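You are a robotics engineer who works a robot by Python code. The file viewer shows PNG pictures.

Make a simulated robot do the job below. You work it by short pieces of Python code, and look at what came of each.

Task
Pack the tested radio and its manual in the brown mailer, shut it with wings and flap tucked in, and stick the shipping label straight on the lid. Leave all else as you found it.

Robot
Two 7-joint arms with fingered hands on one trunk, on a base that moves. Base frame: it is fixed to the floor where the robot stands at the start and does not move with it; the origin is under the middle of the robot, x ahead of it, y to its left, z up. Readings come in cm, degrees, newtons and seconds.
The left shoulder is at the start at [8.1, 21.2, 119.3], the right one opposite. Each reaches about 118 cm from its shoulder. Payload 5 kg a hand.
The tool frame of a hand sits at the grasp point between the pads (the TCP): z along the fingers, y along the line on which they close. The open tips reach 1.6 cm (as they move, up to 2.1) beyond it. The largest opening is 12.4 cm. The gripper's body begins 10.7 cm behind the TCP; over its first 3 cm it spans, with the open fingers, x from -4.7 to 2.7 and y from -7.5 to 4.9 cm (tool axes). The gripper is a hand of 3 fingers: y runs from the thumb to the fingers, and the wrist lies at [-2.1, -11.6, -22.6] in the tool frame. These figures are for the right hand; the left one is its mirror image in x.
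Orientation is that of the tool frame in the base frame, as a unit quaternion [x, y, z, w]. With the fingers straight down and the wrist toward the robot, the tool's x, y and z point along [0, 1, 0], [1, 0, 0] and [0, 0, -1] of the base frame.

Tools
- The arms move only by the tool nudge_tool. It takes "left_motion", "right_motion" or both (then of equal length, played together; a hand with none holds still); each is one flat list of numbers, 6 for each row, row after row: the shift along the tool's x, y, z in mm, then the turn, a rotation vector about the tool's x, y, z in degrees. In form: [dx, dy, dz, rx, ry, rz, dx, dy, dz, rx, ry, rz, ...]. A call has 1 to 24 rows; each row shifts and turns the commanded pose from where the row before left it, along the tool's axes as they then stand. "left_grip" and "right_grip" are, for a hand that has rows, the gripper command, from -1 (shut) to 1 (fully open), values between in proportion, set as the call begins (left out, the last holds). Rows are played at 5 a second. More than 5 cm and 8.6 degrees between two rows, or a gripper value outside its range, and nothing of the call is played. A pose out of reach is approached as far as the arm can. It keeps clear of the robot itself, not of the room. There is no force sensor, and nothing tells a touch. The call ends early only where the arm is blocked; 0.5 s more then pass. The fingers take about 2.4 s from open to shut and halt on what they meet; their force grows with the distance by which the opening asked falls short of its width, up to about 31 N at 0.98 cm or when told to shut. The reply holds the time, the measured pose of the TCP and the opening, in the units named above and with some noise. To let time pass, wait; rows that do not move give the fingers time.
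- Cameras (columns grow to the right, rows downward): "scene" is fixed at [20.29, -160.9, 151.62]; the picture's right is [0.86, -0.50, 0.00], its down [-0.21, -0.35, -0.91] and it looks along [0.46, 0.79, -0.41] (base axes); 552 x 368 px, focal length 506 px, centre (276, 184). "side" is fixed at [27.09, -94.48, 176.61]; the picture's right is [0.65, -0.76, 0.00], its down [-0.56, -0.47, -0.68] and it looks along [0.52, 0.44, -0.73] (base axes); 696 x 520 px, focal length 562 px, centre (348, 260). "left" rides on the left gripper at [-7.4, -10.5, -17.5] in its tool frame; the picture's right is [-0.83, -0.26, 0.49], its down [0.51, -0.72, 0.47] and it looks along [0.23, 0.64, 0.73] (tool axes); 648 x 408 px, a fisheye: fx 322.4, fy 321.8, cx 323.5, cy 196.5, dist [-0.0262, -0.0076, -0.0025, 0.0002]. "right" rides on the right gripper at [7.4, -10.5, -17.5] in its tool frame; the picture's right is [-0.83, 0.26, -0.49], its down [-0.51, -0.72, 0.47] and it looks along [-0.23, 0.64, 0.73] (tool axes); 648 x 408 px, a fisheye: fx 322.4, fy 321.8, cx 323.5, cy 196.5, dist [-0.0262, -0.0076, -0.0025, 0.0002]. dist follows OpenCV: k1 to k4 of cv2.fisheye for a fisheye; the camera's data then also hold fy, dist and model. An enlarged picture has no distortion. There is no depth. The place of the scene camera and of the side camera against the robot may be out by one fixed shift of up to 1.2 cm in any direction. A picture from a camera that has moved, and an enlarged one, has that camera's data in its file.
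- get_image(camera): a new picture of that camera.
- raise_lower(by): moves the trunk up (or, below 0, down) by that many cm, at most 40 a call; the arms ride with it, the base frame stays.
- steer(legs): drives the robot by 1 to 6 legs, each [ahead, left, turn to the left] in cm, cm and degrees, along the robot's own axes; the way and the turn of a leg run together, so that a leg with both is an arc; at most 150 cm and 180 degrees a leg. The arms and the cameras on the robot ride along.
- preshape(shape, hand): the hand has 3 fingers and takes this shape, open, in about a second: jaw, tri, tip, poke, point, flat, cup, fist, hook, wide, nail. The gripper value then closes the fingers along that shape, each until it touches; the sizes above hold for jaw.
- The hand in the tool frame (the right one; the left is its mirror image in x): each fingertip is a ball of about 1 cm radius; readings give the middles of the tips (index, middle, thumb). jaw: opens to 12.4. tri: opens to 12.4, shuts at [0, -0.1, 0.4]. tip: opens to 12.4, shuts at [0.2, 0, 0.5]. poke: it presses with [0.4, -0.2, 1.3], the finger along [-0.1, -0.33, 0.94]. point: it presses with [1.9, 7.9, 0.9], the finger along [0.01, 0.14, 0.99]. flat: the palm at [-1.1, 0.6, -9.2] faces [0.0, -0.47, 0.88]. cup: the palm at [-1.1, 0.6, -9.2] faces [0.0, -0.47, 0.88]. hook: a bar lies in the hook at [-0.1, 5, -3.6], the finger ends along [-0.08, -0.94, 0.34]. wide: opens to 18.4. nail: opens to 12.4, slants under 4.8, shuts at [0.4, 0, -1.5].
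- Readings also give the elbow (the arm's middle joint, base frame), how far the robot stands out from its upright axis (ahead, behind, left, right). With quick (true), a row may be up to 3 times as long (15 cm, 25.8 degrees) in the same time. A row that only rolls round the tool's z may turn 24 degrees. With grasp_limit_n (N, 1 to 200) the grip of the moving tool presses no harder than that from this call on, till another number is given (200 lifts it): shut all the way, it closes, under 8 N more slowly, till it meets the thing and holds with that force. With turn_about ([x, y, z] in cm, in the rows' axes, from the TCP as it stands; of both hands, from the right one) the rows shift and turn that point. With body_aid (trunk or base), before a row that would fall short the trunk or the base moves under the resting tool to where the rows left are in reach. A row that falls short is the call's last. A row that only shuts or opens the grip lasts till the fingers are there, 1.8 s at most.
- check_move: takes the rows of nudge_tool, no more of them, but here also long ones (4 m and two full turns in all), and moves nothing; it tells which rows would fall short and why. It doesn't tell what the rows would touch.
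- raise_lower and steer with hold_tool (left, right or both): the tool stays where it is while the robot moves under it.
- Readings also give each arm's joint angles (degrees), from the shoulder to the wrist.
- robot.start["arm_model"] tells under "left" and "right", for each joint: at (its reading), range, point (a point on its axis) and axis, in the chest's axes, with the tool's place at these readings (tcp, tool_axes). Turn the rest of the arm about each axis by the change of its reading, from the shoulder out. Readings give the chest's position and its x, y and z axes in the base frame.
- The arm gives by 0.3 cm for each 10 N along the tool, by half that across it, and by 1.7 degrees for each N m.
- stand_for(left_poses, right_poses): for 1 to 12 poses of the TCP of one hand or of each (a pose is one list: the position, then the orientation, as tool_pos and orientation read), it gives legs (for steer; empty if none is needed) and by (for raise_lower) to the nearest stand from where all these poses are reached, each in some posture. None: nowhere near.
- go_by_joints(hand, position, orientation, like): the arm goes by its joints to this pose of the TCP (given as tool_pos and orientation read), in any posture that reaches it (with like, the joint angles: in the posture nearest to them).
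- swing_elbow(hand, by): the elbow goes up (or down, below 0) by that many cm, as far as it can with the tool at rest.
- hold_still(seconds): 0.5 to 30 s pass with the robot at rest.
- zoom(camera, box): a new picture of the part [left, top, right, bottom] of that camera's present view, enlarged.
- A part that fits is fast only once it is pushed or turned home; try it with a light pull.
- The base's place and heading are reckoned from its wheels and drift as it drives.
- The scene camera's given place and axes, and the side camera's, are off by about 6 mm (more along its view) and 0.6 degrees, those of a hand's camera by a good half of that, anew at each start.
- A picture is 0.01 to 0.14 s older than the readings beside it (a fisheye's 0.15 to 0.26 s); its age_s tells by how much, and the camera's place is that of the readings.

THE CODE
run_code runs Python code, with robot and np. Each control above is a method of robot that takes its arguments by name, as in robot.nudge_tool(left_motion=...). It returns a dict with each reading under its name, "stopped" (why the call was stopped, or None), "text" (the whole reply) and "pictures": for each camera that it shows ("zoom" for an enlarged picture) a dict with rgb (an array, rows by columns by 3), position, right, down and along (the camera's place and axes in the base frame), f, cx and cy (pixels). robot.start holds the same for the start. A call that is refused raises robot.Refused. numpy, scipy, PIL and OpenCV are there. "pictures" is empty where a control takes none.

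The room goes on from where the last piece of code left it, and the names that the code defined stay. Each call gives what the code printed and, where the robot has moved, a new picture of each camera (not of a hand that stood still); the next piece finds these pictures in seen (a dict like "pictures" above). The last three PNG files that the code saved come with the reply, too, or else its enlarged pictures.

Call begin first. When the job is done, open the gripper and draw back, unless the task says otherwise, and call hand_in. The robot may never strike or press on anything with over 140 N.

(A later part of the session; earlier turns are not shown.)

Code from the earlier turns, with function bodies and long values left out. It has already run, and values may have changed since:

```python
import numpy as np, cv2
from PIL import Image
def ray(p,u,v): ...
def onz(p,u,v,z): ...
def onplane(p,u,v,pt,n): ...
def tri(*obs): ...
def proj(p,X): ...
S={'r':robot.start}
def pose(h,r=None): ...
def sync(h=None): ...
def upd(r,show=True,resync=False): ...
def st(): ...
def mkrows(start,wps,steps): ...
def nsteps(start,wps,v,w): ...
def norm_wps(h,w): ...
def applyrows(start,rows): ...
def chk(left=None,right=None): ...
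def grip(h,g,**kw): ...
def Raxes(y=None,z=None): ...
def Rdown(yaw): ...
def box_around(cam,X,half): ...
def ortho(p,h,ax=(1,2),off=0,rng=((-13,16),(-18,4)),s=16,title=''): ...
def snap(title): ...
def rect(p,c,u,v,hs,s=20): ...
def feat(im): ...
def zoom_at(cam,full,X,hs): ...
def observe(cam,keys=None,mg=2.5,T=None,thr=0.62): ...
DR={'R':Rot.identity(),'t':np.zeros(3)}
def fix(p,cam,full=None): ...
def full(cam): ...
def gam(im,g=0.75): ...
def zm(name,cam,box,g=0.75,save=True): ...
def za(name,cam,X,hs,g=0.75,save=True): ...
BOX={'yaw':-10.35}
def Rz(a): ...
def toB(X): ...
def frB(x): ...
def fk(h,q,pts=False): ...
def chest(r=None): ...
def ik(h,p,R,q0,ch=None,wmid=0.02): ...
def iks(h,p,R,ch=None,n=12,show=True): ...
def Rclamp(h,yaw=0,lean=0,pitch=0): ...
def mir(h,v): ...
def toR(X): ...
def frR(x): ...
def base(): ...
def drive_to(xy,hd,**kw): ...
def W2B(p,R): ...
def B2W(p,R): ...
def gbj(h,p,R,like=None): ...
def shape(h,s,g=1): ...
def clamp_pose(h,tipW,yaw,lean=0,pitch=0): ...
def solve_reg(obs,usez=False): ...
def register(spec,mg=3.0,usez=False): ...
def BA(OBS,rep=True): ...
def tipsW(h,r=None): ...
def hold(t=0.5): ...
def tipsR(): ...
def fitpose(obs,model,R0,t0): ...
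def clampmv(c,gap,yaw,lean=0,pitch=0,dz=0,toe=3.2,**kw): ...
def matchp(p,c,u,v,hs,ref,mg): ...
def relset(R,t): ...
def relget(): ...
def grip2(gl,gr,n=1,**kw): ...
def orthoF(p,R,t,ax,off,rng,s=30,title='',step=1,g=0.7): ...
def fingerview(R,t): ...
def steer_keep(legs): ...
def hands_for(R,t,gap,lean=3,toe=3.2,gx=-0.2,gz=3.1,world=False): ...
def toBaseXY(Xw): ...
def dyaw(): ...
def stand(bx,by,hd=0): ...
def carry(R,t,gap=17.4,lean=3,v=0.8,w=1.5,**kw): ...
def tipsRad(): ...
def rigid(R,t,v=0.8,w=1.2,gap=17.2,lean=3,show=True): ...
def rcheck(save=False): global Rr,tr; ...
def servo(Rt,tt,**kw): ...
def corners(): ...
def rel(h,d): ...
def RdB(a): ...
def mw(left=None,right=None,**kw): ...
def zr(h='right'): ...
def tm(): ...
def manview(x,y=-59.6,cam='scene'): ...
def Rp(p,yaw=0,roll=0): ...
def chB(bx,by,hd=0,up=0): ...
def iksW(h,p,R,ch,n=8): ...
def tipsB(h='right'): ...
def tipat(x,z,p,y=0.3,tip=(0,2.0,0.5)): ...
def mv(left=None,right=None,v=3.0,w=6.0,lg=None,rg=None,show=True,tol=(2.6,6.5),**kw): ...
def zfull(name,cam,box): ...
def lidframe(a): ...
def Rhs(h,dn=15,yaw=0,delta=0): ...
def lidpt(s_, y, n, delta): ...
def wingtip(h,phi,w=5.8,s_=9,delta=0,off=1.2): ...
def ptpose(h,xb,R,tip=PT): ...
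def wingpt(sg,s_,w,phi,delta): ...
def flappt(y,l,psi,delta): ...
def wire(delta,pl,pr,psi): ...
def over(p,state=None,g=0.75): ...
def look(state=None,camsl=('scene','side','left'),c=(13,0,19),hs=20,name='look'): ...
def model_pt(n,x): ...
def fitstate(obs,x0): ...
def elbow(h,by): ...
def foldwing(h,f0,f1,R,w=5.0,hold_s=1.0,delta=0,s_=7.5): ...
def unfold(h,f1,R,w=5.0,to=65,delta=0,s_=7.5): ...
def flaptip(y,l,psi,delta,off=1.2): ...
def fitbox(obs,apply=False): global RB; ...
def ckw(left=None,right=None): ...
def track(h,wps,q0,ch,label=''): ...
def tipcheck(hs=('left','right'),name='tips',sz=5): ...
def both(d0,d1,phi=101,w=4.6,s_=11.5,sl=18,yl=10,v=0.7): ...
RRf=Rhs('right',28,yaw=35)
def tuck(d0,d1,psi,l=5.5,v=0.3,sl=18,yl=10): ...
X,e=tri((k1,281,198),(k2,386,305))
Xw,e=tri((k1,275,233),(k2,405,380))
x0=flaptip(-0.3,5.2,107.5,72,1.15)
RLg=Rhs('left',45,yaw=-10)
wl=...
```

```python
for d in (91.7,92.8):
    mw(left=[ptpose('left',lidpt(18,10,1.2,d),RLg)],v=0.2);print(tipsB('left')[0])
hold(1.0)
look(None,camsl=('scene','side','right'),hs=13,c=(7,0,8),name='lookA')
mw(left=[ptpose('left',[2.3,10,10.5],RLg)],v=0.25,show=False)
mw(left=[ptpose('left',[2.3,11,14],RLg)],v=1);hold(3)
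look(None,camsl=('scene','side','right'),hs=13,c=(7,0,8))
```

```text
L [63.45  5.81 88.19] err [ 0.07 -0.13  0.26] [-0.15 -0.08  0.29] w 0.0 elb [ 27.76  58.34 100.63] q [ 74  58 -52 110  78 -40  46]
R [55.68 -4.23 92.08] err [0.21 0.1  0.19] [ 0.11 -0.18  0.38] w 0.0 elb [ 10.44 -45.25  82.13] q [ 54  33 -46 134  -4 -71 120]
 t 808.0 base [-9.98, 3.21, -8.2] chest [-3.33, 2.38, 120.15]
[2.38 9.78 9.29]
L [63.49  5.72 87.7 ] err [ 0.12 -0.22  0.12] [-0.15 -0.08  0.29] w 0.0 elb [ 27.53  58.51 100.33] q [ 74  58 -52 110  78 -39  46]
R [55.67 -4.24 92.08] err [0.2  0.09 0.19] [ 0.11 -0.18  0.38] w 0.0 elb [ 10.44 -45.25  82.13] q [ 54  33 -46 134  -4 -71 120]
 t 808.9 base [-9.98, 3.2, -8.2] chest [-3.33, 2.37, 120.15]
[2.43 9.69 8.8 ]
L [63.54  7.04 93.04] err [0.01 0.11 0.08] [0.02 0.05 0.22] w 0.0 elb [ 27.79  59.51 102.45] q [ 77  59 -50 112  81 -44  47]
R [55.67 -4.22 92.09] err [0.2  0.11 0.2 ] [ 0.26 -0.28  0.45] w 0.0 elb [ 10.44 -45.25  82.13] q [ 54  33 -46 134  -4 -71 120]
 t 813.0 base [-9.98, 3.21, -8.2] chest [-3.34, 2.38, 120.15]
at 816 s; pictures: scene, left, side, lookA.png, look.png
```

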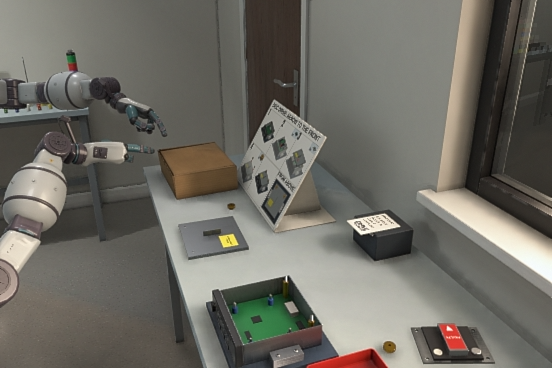

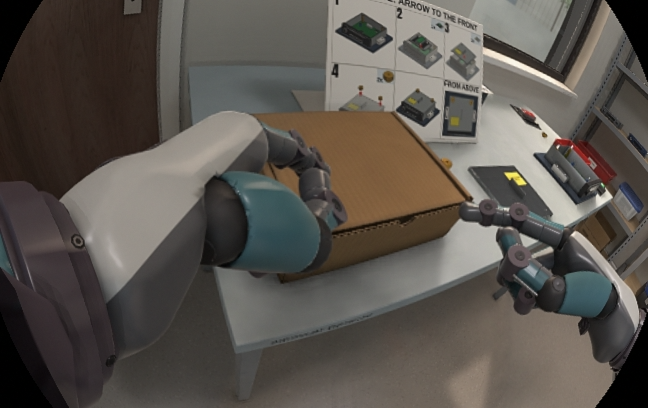

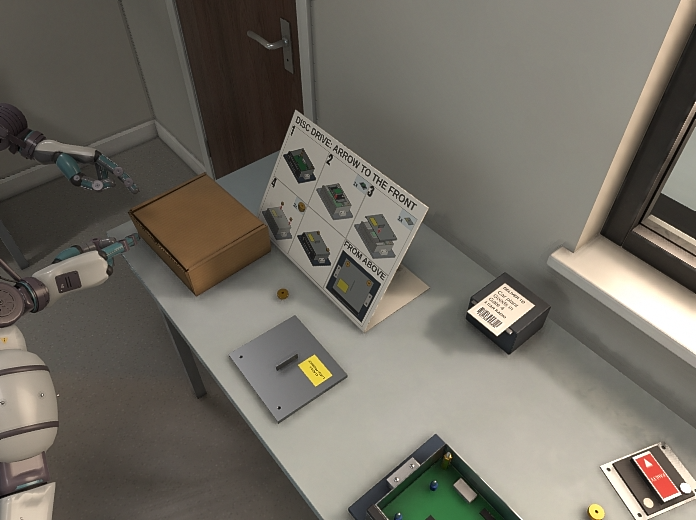

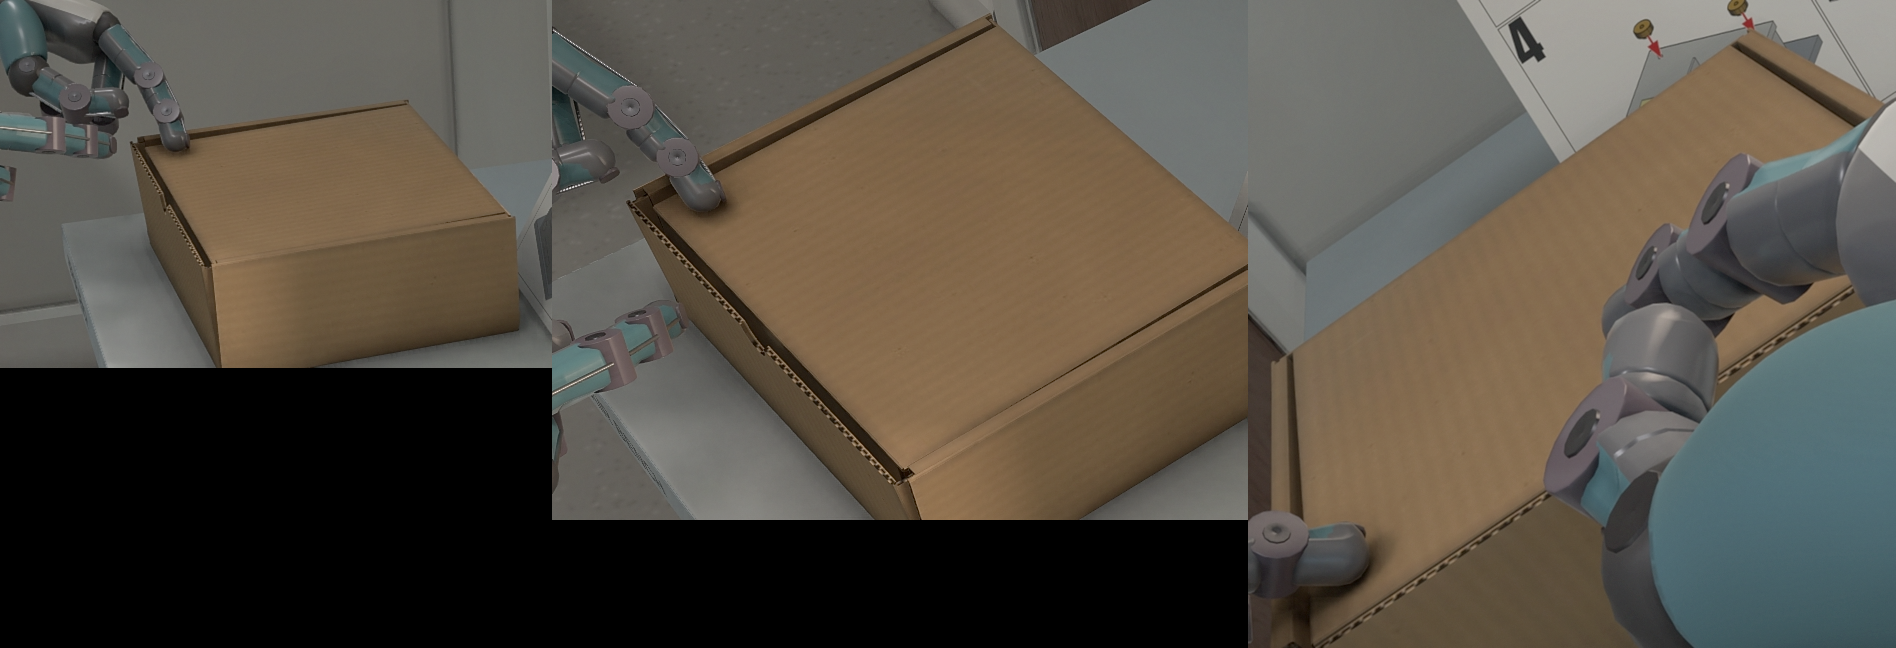

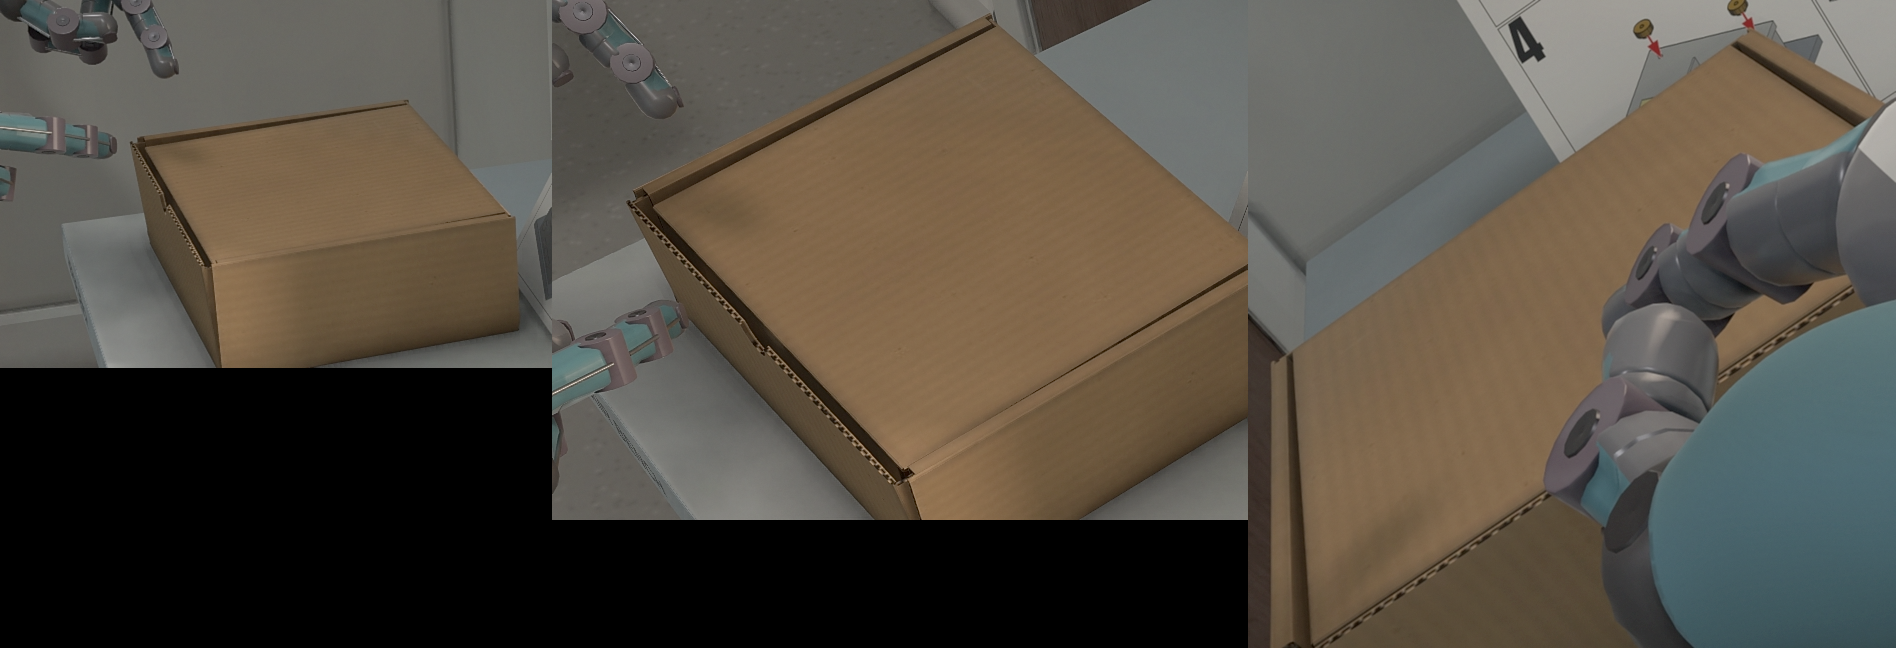

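```python
za('k1','scene',frB([1,-9,6]),6,save=False);za('k2','side',frB([1,-8,6]),7,save=False)
a=np.hstack([cv2.resize(gam(k1['rgb'],.75),(780,520)),gam(k2['rgb'],.75)])
wr=[ptpose('right',[-4,-3,8],RRf),ptpose('right',[-2.3,-3,7.3],RRf)]
assert ckw(right=wr)
mw(right=wr,v=1,show=False)
mw(right=[ptpose('right',[-1.25,-3,7.3],RRf)],v=0.15);hold(0.7);print(tipsB('right')[0])
za('k1b','scene',frB([1,-9,6]),6,save=False);za('k2b','side',frB([1,-8,6]),7,save=False)
b=np.hstack([cv2.resize(gam(k1b['rgb'],.75),(780,520)),gam(k2b['rgb'],.75)])
mw(right=[ptpose('right',[-4,-3,8],RRf)],v=0.6,show=False);hold(1)
za('k1c','scene',frB([1,-9,6]),6,save=False);za('k2c','side',frB([1,-8,6]),7,save=False)
c=np.hstack([cv2.resize(gam(k1c['rgb'],.75),(780,520)),gam(k2c['rgb'],.75)])
Image.fromarray(np.vstack([a,b,c])).save('wall.png')
```

```text
every row is in reach
right fingertips at the last pose, as now bent (base frame): [[64.4, -9.8, 87.8], [52.8, -9.7, 88.1], [59.5, -9.0, 89.7]]
L [63.52  6.99 93.09] err [-0.01  0.06  0.13] [-0.13  0.25  0.23] w 0.0 elb [ 27.79  59.51 102.45] q [ 77  59 -50 112  81 -43  47]
R [58.9  -5.36 86.1 ] err [-0.02  0.12  0.17] [ 0.26 -0.22  0.18] w 11.88 elb [  8.61 -45.45  81.55] q [ 52  33 -47 126  -7 -62 122]
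 t 819.8 base [-9.98, 3.21, -8.2] chest [-3.35, 2.38, 120.16]
[-1.37 -2.75  7.54]
at 823 s; pictures: scene, right, side, wall.png
```

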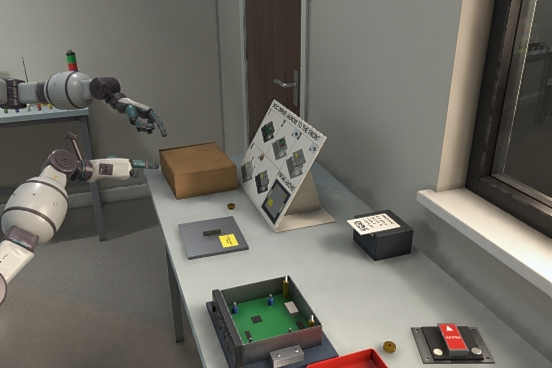

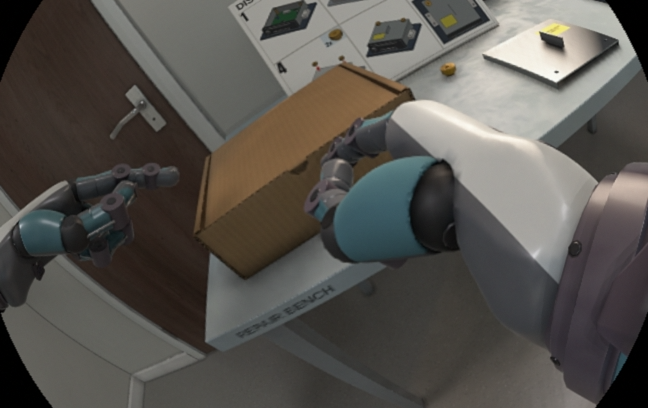

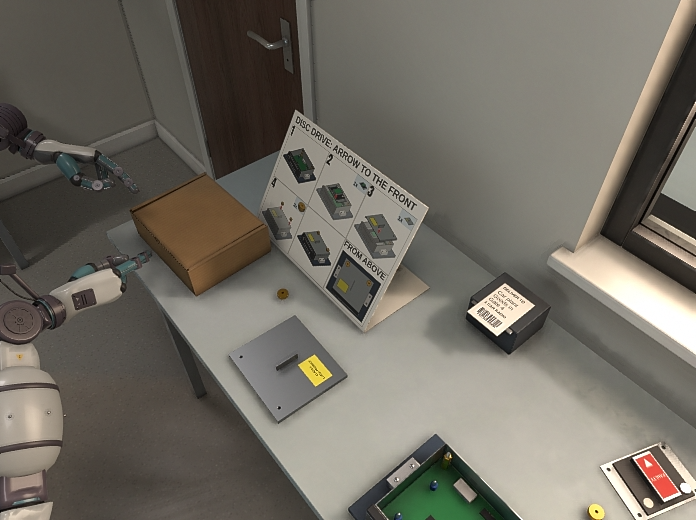

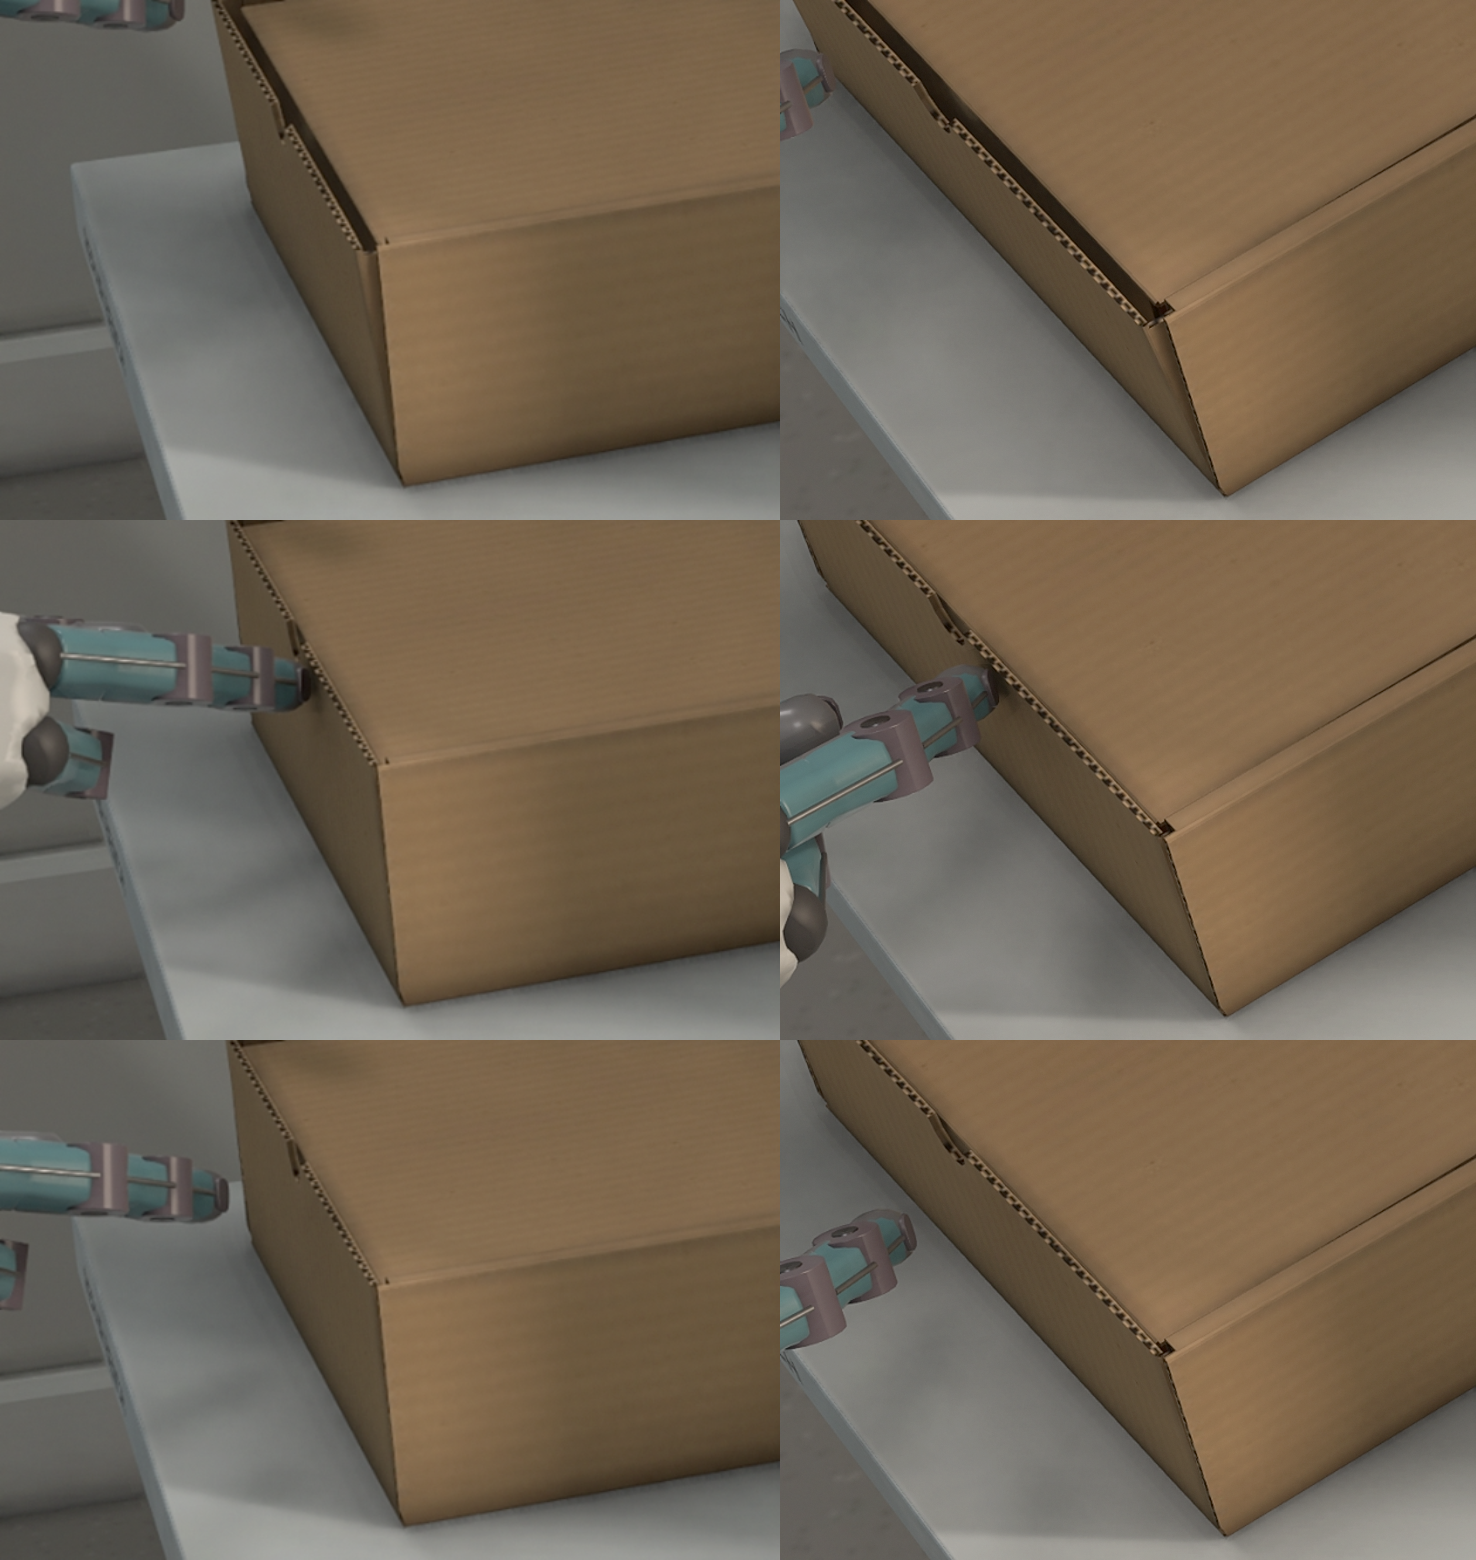

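```python
wl=[ptpose('left',[0,16,28],Rhs('left',40,yaw=0))];wr=[ptpose('right',[-6,-8,16],RRf),ptpose('right',[-2,-20,28],Rhs('right',28,yaw=20))]
assert ckw(left=wl) and ckw(right=wr)
mw(left=wl,v=2.5,show=False);mw(right=wr,v=2.5)
LC=np.array([99.3,-73.8,87.65])
za('l1','side',LC,10);za('l2','scene',LC-[0,0,2],9);za('l3','right',LC,14)
```

```text
every row is in reach
left fingertips at the last pose, as now bent (base frame): [[68.9, 8.4, 108.4], [61.3, 16.9, 110.3], [65.2, 11.1, 110.7]]
every row is in reach
right fingertips at the last pose, as now bent (base frame): [[62.6, -26.6, 108.5], [51.4, -29.6, 108.8], [57.7, -27.2, 110.4]]
L [ 61.34  10.61 106.97] err [-0.02 -0.18  0.12] [ 0.1   0.02 -0.12] w 0.0 elb [ 24.76  63.28 108.67] q [ 83  68 -44 121  81 -46  66]
R [ 55.18 -23.96 106.84] err [0.14 0.09 0.21] [ 0.19 -0.34  0.33] w 11.88 elb [  1.85 -64.4  105.19] q [ 63  69 -31 131  50 -42 103]
 t 827.4 base [-9.99, 3.2, -8.2] chest [-3.37, 2.35, 120.2]
at 827 s; pictures: scene, right, left, side, l1.png, l2.png, l3.png
```

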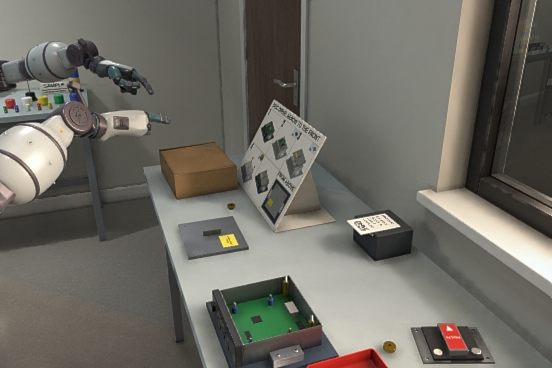

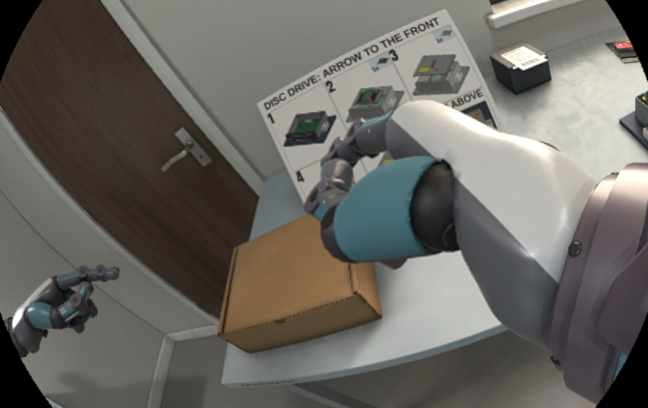

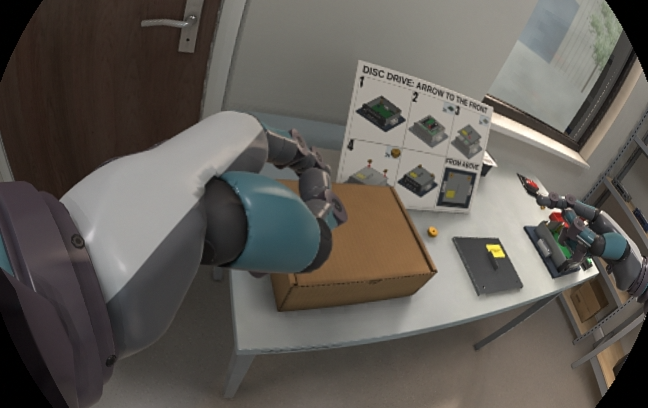

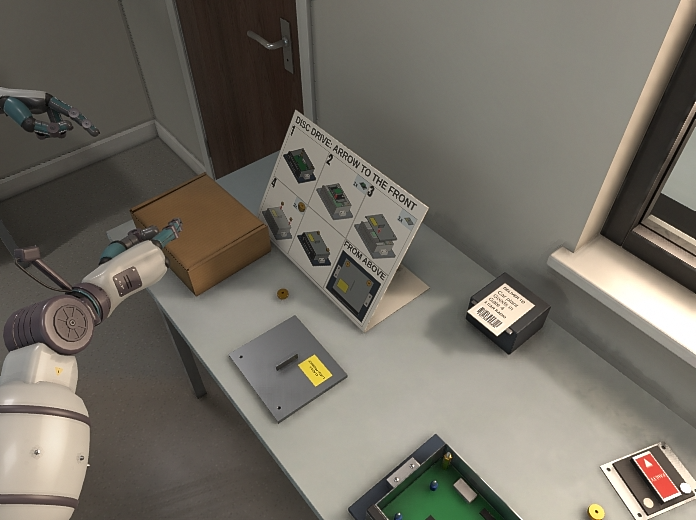

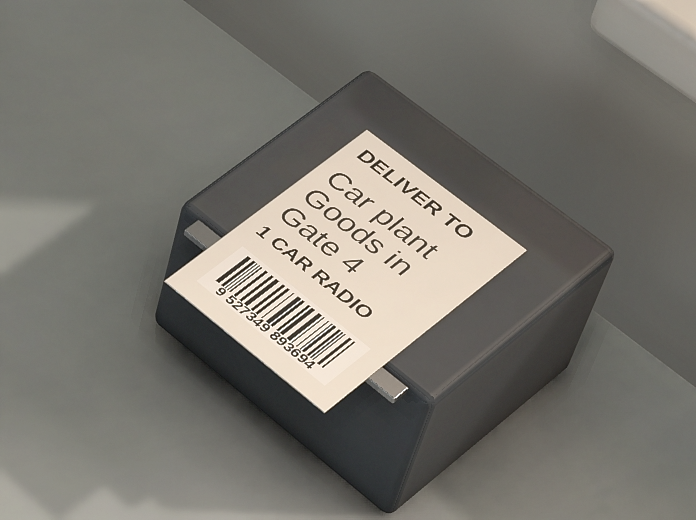

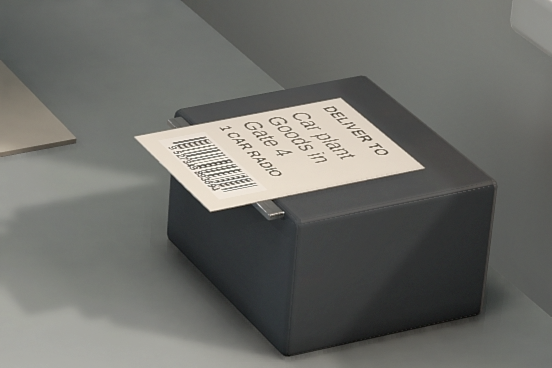

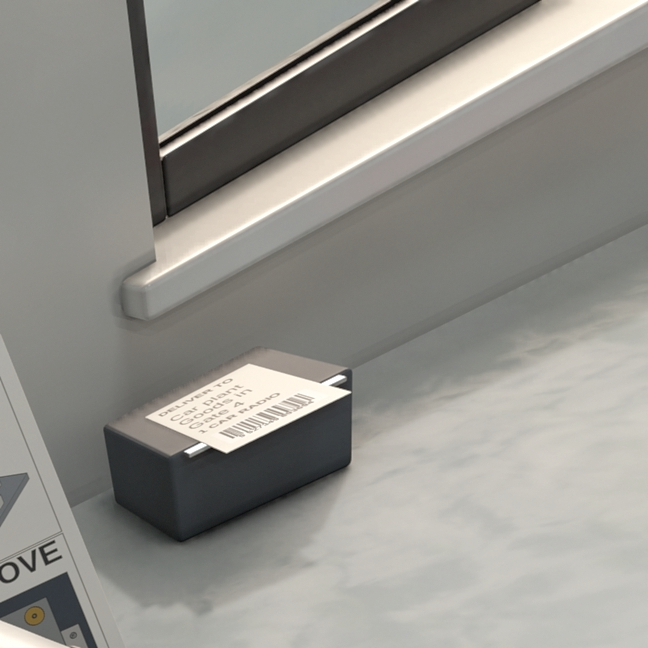

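```python
pts={'NL':[(l1,163.5,281),(l2,134,136),(l3,227,454)],'NR':[(l1,325,413),(l2,210,211),(l3,351,391)],'FR':[(l1,527,251),(l2,425,169),(l3,245,364)],'FL':[(l1,367,130),(l2,340,98),(l3,146,417)],
 'dTR':[(l1,432,399),(l2,299,220),(l3,351,372)],'dTL':[(l1,183,208),(l2,176,112),(l3,172,457)],'dBR':[(l1,390,513),(l2,286,356),(l3,350,465)],'dBL':[(l1,157,322),(l2,168,239),(l3,180,541)],'bar':[(l1,397,400),(l2,270,219)]}
LB_={}
for k,o in pts.items():
    X,e=tri(*o);X2,e2=tri(*o[:2]);LB_[k]=X;print(k,X,e,'| 2cam',X2,'| B',toB(X))
u=(LB_['FL']+LB_['FR']-LB_['NL']-LB_['NR'])/2;w_=(LB_['NL']+LB_['FL']-LB_['NR']-LB_['FR'])/2
print('len',np.linalg.norm(u),'wid',np.linalg.norm(w_),'heading',np.degrees(np.arctan2(u[1],u[0])),np.degrees(np.arctan2(w_[1],w_[0]))-90)
```

```text
NL [ 93.98 -69.09  87.65] [0.15 0.13 0.26] | 2cam [ 94.15 -68.98  87.65] | B [ 35.47 -58.26   7.45]
NR [ 92.64 -76.61  87.69] [0.12 0.06 0.17] | 2cam [ 92.79 -76.51  87.63] | B [ 35.17 -65.89   7.49]
FR [103.95 -78.59  87.62] [0.08 0.03 0.1 ] | 2cam [104.06 -78.53  87.58] | B [ 46.65 -66.3    7.42]
FL [105.12 -71.22  87.73] [0.2  0.07 0.25] | 2cam [105.36 -71.05  87.65] | B [ 46.79 -58.84   7.53]
dTR [ 95.69 -79.18  87.41] [0.22 0.21 0.43] | 2cam [ 95.87 -79.1   87.53] | B [ 38.55 -68.02   7.21]
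dTL [ 97.56 -67.81  87.51] [0.16 0.08 0.15] | 2cam [ 97.82 -67.6   87.33] | B [ 38.84 -56.49   7.31]
dBR [ 95.64 -79.21  80.22] [0.19 0.11 0.3 ] | 2cam [ 95.8  -79.13  80.26] | B [ 38.5  -68.05   0.02]
dBL [ 97.69 -67.77  80.25] [0.1  0.02 0.09] | 2cam [ 97.82 -67.67  80.15] | B [ 38.96 -56.44   0.05]
bar [ 95.07 -78.12  87.38] [0.06 0.06] | 2cam [ 95.07 -78.12  87.38] | B [ 37.79 -67.05   7.18]
len 11.410672577953633 wid 7.55038527272504 heading -10.372196217152299 -9.56498209553908
at 827 s; pictures: none, as the robot has not moved
```

```python
print(S['r']['stands out'])
LH=-10.1;LN=np.array([93.36,-72.82,87.65]);RLab=Rz(LH)
def frL(x): return LN+RLab.apply(np.array(x,float))
def toL(X): return RLab.inv().apply(np.array(X,float)-LN)
def RpL(p,roll=0): return Rp(p,yaw=LH-BOX['yaw'],roll=roll)
print('near edge in B',toB(LN))
for bx,by in((-46,-42),(-52,-42),(-58,-42),(-52,-34),(-52,-50)):
    print(bx,by);iksW('right',frL([0.8,0,0]),RpL(3),chB(bx,by,hd=-2.3),n=6)
for bx,by in((-78,0),(-78,10),(-72,10),(-84,8)):
    print('lid',bx,by);iksW('right',frB([5.5,0,12]),Rp(21),chB(bx,by),n=6);iksW('left',*ptpose('left',[15,0,9.5],Rhs('left',55,yaw=-15)),chB(bx,by),n=4)
```

```text
[78.3, 27.5, 73.8, 74.5]
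near edge in B [ 35.37 -62.04   7.45]
-46 -42
   right [  95   47  -83  113   21  -69 -103] margin 31 elbow B [ -8.23 -97.    24.18]
   right [ 101   47  -90  113 -158   68   81] margin 6 elbow B [ -7.1  -97.19  27.31]
   right [ 47 -14   2 113 -11 -79 172] margin 0 elbow B [-21.94 -52.42  -4.33]
-52 -42
   right [  97   43  -83  104   24  -65 -106] margin 40 elbow B [-11.63 -94.68  24.78]
   right [ 103   43  -91  104 -155   63   78] margin 9 elbow B [-10.57 -94.86  28.07]
   right [ 53 -15   4 104 -11 -75 172] margin 0 elbow B [-23.3  -52.5   -2.21]
   right [ 55 -23  12 104 164  73 -17] margin 0 elbow B [-22.99 -46.32   0.13]
-58 -42
   right [ 100   38  -84   94   27  -60 -110] margin 50 elbow B [-14.96 -91.89  25.47]
   right [ 106   39  -92   94 -151   58   75] margin 13 elbow B [-13.95 -92.03  28.92]
   right [ 60 -15   7  94 -12 -71 172] margin 0 elbow B [-24.79 -52.64   0.47]
   right [ 61 -22  15  94 164  69 -16] margin 0 elbow B [-24.56 -47.47   2.48]
-52 -34
   right [  97   50  -82  104   27  -58 -110] margin 40 elbow B [-15.72 -91.08  26.12]
   right [  97   50  -82  104 -153   58   70] margin 11 elbow B [-15.74 -91.07  26.03]
   right [ 55 -11  11 104  -5 -77 166] margin 6 elbow B [-22.1  -47.77  -2.3 ]
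-52 -50
   right [  99   35  -85  102   22  -70 -103] margin 42 elbow B [ -7.68 -97.34  23.94]
   right [ 109   35  -98  102 -154   66   86] margin 10 elbow B [ -5.63 -97.28  30.42]
   right [ 53 -15  -5 102 164  75   1] margin 0 elbow B [-23.84 -59.61  -2.25]
   right [ 53 -23   3 102 -19 -72 172] margin 0 elbow B [-24.5  -53.73  -0.43]
lid -78 0
   right [ 119   26  -98  101 -125   75   82] margin 39 elbow B [-25.85 -39.22  37.49]
   right [ 115   27  -93  101   52  -79 -101] margin 36 elbow B [-26.17 -39.49  34.47]
   right [ 62 -17 -14 101 163 104  10] margin 1 elbow B [-43.81  -6.38   1.9 ]
   left [ 88  35 -56  86  74 -53  35] margin 58 elbow B [-34.87  46.47  18.89]
   left [ 143   26 -146   86   23   10  137] margin 1 elbow B [-28.49  40.16  53.03]
lid -78 10
   right [ 116   38  -94  106 -126   74   75] margin 38 elbow B [-30.39 -37.61  35.65]
   right [ 113   38  -90  106   52  -77 -107] margin 38 elbow B [-30.67 -37.68  33.53]
   right [ 61 -16  -3 106 163 105  -1] margin 1 elbow B [-44.2    2.21   1.1 ]
   right [  60  -22    2  106  -23 -102  172] margin 0 elbow B [-45.06   6.85   2.46]
   left [ 91  28 -61  85  67 -52  44] margin 51 elbow B [-31.33  50.77  19.09]
lid -72 10
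   right [ 116   40  -95  116 -128   78   81] margin 28 elbow B [-25.71 -39.51  35.74]
   right [ 113   41  -92  116   51  -79 -101] margin 28 elbow B [-25.97 -39.6   33.92]
   right [ 55 -16  -6 116 162 109  -2] margin 2 elbow B [-41.97   2.38  -1.18]
   right [  55  -22   -2  116  -23 -107  172] margin 0 elbow B [-42.89   6.76   0.06]
   left [ 89  32 -62  96  62 -53  52] margin 48 elbow B [-27.6   54.12  18.37]
lid -84 8
   right [ 113   32  -89   96   54  -74 -112] margin 41 elbow B [-34.31 -35.71  33.36]
   right [ 117   32  -95   96 -124   71   71] margin 40 elbow B [-34.   -35.64  35.93]
   right [ 66 -16  -3  96 164 100   1] margin 0 elbow B [-46.55   0.45   3.97]
   left [ 93  24 -58  73  73 -52  33] margin 47 elbow B [-35.52  45.86  20.07]
at 827 s; pictures: none, as the robot has not moved
```

```python
wl=[ptpose('left',[-4,22,38],Rhs('left',45,yaw=0))]
assert ckw(left=wl); mw(left=wl,v=3,show=False)
tgt=(frB([-4,-22,32]),Rp(5))
print(ik('right',*W2B(*tgt),[100,50,-85,120,25,-65,-105]))
gbj('right',*W2B(*tgt),like=[100,50,-85,120,25,-65,-105])
S['r']=robot.preshape(shape='jaw',hand='right')
grip('right',-0.6)
st()
```

```text
every row is in reach
left fingertips at the last pose, as now bent (base frame): [[65.7, 14.9, 118.4], [58.1, 23.1, 120.9], [62.0, 17.4, 120.9]]
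(array([ 119.74,   59.09,  -79.49,  131.34,   50.73,  -81.83, -108.05]), np.float64(0.0010853223258187402), np.float64(12.663790642656352), array([ 17.02, -61.61, 119.45]))
L [ 58.22  17.14 117.1 ] err [ 0.05 -0.22  0.14] [-0.01 -0.3   0.24] w 0.0 elb [ 21.61  66.34 114.52] q [ 89  75 -38 122  92 -57  62]
R [ 60.04 -28.57 112.16] err [0. 0. 0.] [0. 0. 0.] w 11.88 elb [ 17.35 -61.26 117.32] q [ 114   58  -73  131   50  -84 -110]
 t 834.6 base [-9.98, 3.2, -8.2] chest [-3.45, 2.43, 120.37]
right w 2.63 [[0.85, 2.01, 0.5], [-1.56, 2.21, 0.61], [0.01, -2.31, 0.27]] None
L [ 58.28  17.16 117.11] err [ 0.11 -0.2   0.15] [-0.01 -0.3   0.24] w 0.0 elb [ 21.61  66.34 114.52] q [ 89  75 -38 122  92 -57  62]
R [ 60.04 -28.57 112.15] err [ 0.    0.   -0.01] [-0.01  0.   -0.23] w 2.63 elb [ 17.35 -61.26 117.32] q [ 114   58  -73  131   50  -84 -110]
 t 837.8 base [-9.98, 3.21, -8.2] chest [-3.45, 2.43, 120.37]
at 838 s; pictures: scene, right, left, side
```

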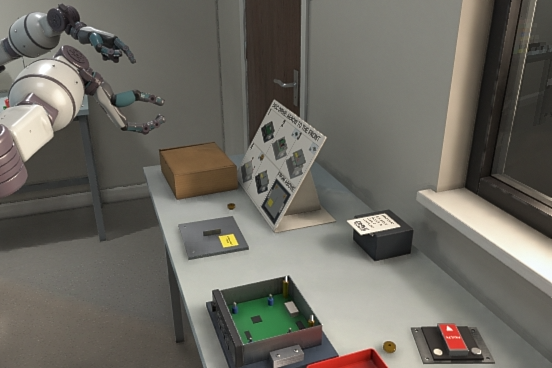

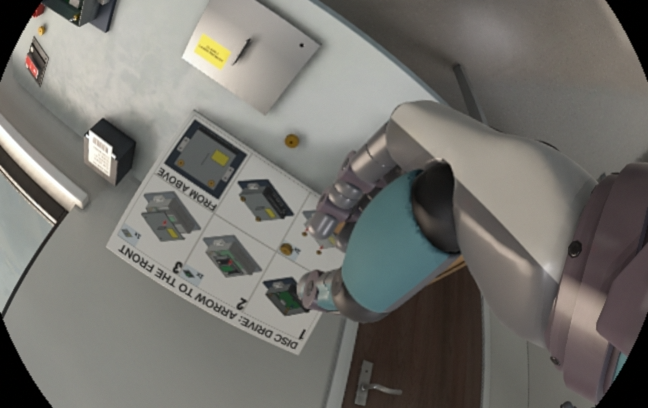

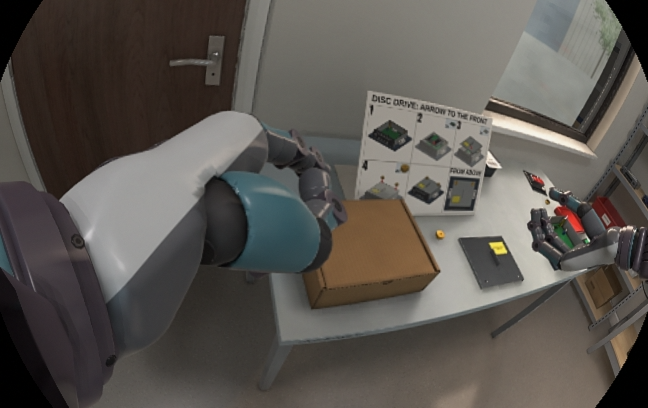

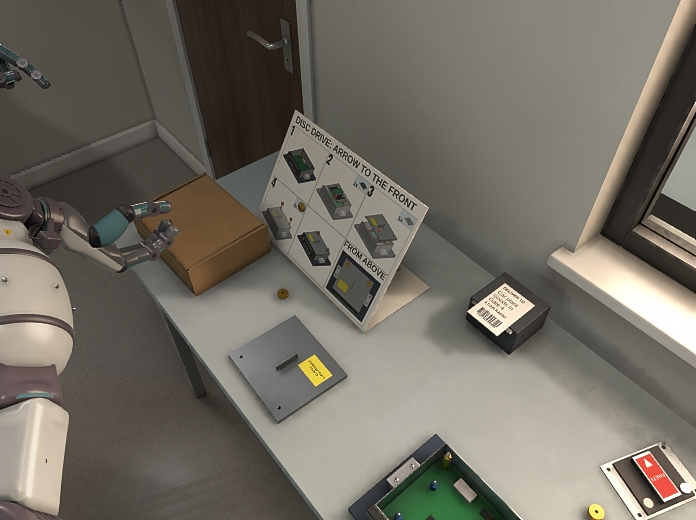

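```python
stand(-58,-42,hd=-2.3)
print('before',DR['t'],DR['R'].as_rotvec(degrees=True),tipsB('right')[0],tipsB('left')[0])
register({'left':['yel','hole2','s3','s6','s5','sT','label'],'right':['yel','hole2','s3','s6','label','sT']})
print('after',DR['t'],DR['R'].as_rotvec(degrees=True),tipsB('right')[0],tipsB('left')[0])
tipcheck(('right',))
```

```text
L [ 72.85 -29.14 116.98] err [0. 0. 0.] [0. 0. 0.] w 0.0 elb [ 37.27  21.15 114.34] q [ 89  75 -38 122  92 -57  62]
R [ 73.73 -74.8  112.08] err [0. 0. 0.] [0. 0. 0.] w 2.57 elb [  29.74 -106.71  117.14] q [ 114   58  -73  131   50  -84 -110]
 t 842.2 base [4.52, -41.13, -9.6] chest [10.78, -42.35, 120.36]
before [-0.    1.39  0.  ] [ 0.    0.   -0.56] [ 15.64 -66.92  29.64] [ 16.32 -22.42  38.14]
left yel:0.93(-0.0,-0.3) hole2:0.98(0.2,-0.0) s6:0.81(1.8,-0.3) s5:0.80(1.9,0.0) sT:0.97(1.9,-0.5) label:0.87(-1.2,-0.0)
right hole2:0.98(-0.0,-1.4) s3:0.89(1.8,-0.4) label:0.79(-1.6,-1.4) sT:0.96(1.8,-0.5)
change [-0.27 -0.7   0.67  0.  ] rms 0.10901933918647601
   left yel [-0.06 -0.05  0.02]
   left hole2 [-0.04 -0.07  0.05]
   left s6 [ 0.02 -0.08  0.05]
   left s5 [ 0.01 -0.05  0.02]
   left sT [ 0.03 -0.06  0.1 ]
   left label [-0.05 -0.07  0.05]
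   right hole2 [0.08 0.11 0.07]
   right s3 [-0.01  0.08  0.09]
   right label [0.03 0.14 0.05]
   right sT [-0.01  0.05  0.05]
after [-0.76  0.64  0.  ] [0.   0.   0.11] [ 15.76 -66.79  29.64] [ 15.91 -22.29  38.14]
at 842 s; pictures: scene, right, left, side, tips.png
```

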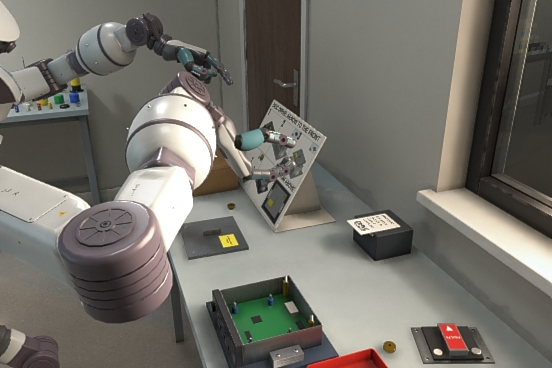

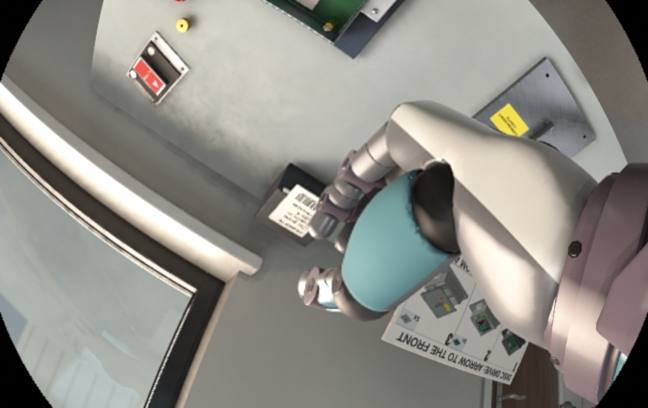

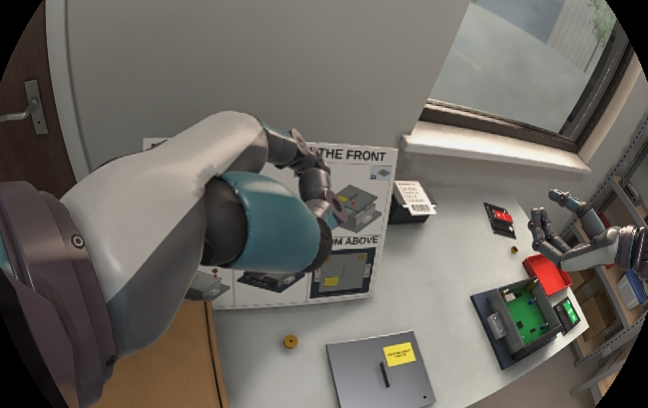

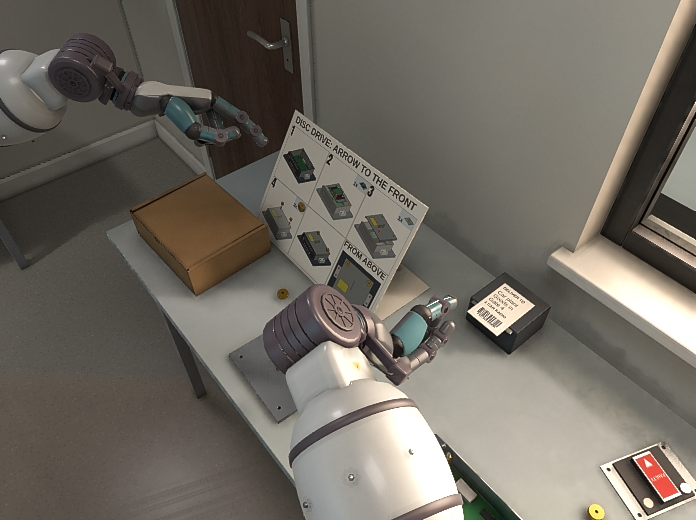

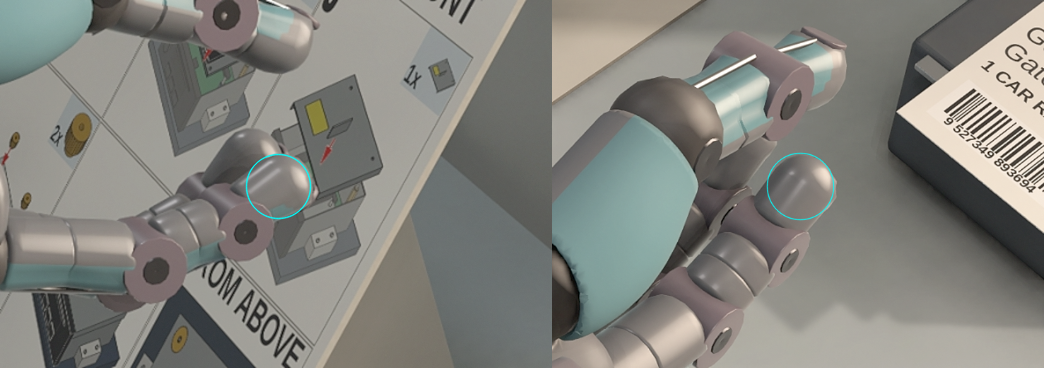

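```python
wr=[(frL([-8,-0.4,10]),RpL(3)),(frL([-3.5,-0.3,1.5]),RpL(3))]
assert ckw(right=wr+[(frL([0.85,-0.3,0]),RpL(3))])
mw(right=wr,v=2.0);hold(0.5)
print(toL(tipsW('right')))
za('l1','side',frL([-2,0,-1]),11);za('l2','scene',frL([-4,0,-2]),10);za('l3','left',frL([-2,0,-2]),12)
```

```text
every row is in reach
right fingertips at the last pose, as now bent (base frame): [[94.9, -75.0, 85.6], [95.3, -72.7, 85.6], [95.1, -74.2, 90.1]]
L [ 72.85 -28.94 117.09] err [0.   0.2  0.11] [-0.01 -0.15  0.06] w 0.0 elb [ 37.27  21.15 114.34] q [ 89  75 -38 122  92 -57  62]
R [ 90.39 -73.29  89.37] err [-0.09  0.03  0.22] [-0.09  0.06  0.06] w 2.57 elb [ 38.14 -99.09 106.01] q [  99   43  -83  103   26  -65 -107]
 t 845.8 base [4.5, -41.1, -9.6] chest [10.85, -42.36, 120.49]
[[-3.19 -1.07 -0.52]
 [-3.35  1.24 -0.57]
 [-3.17 -0.29  4.  ]]
at 846 s; pictures: scene, right, side, l1.png, l2.png, l3.png
```

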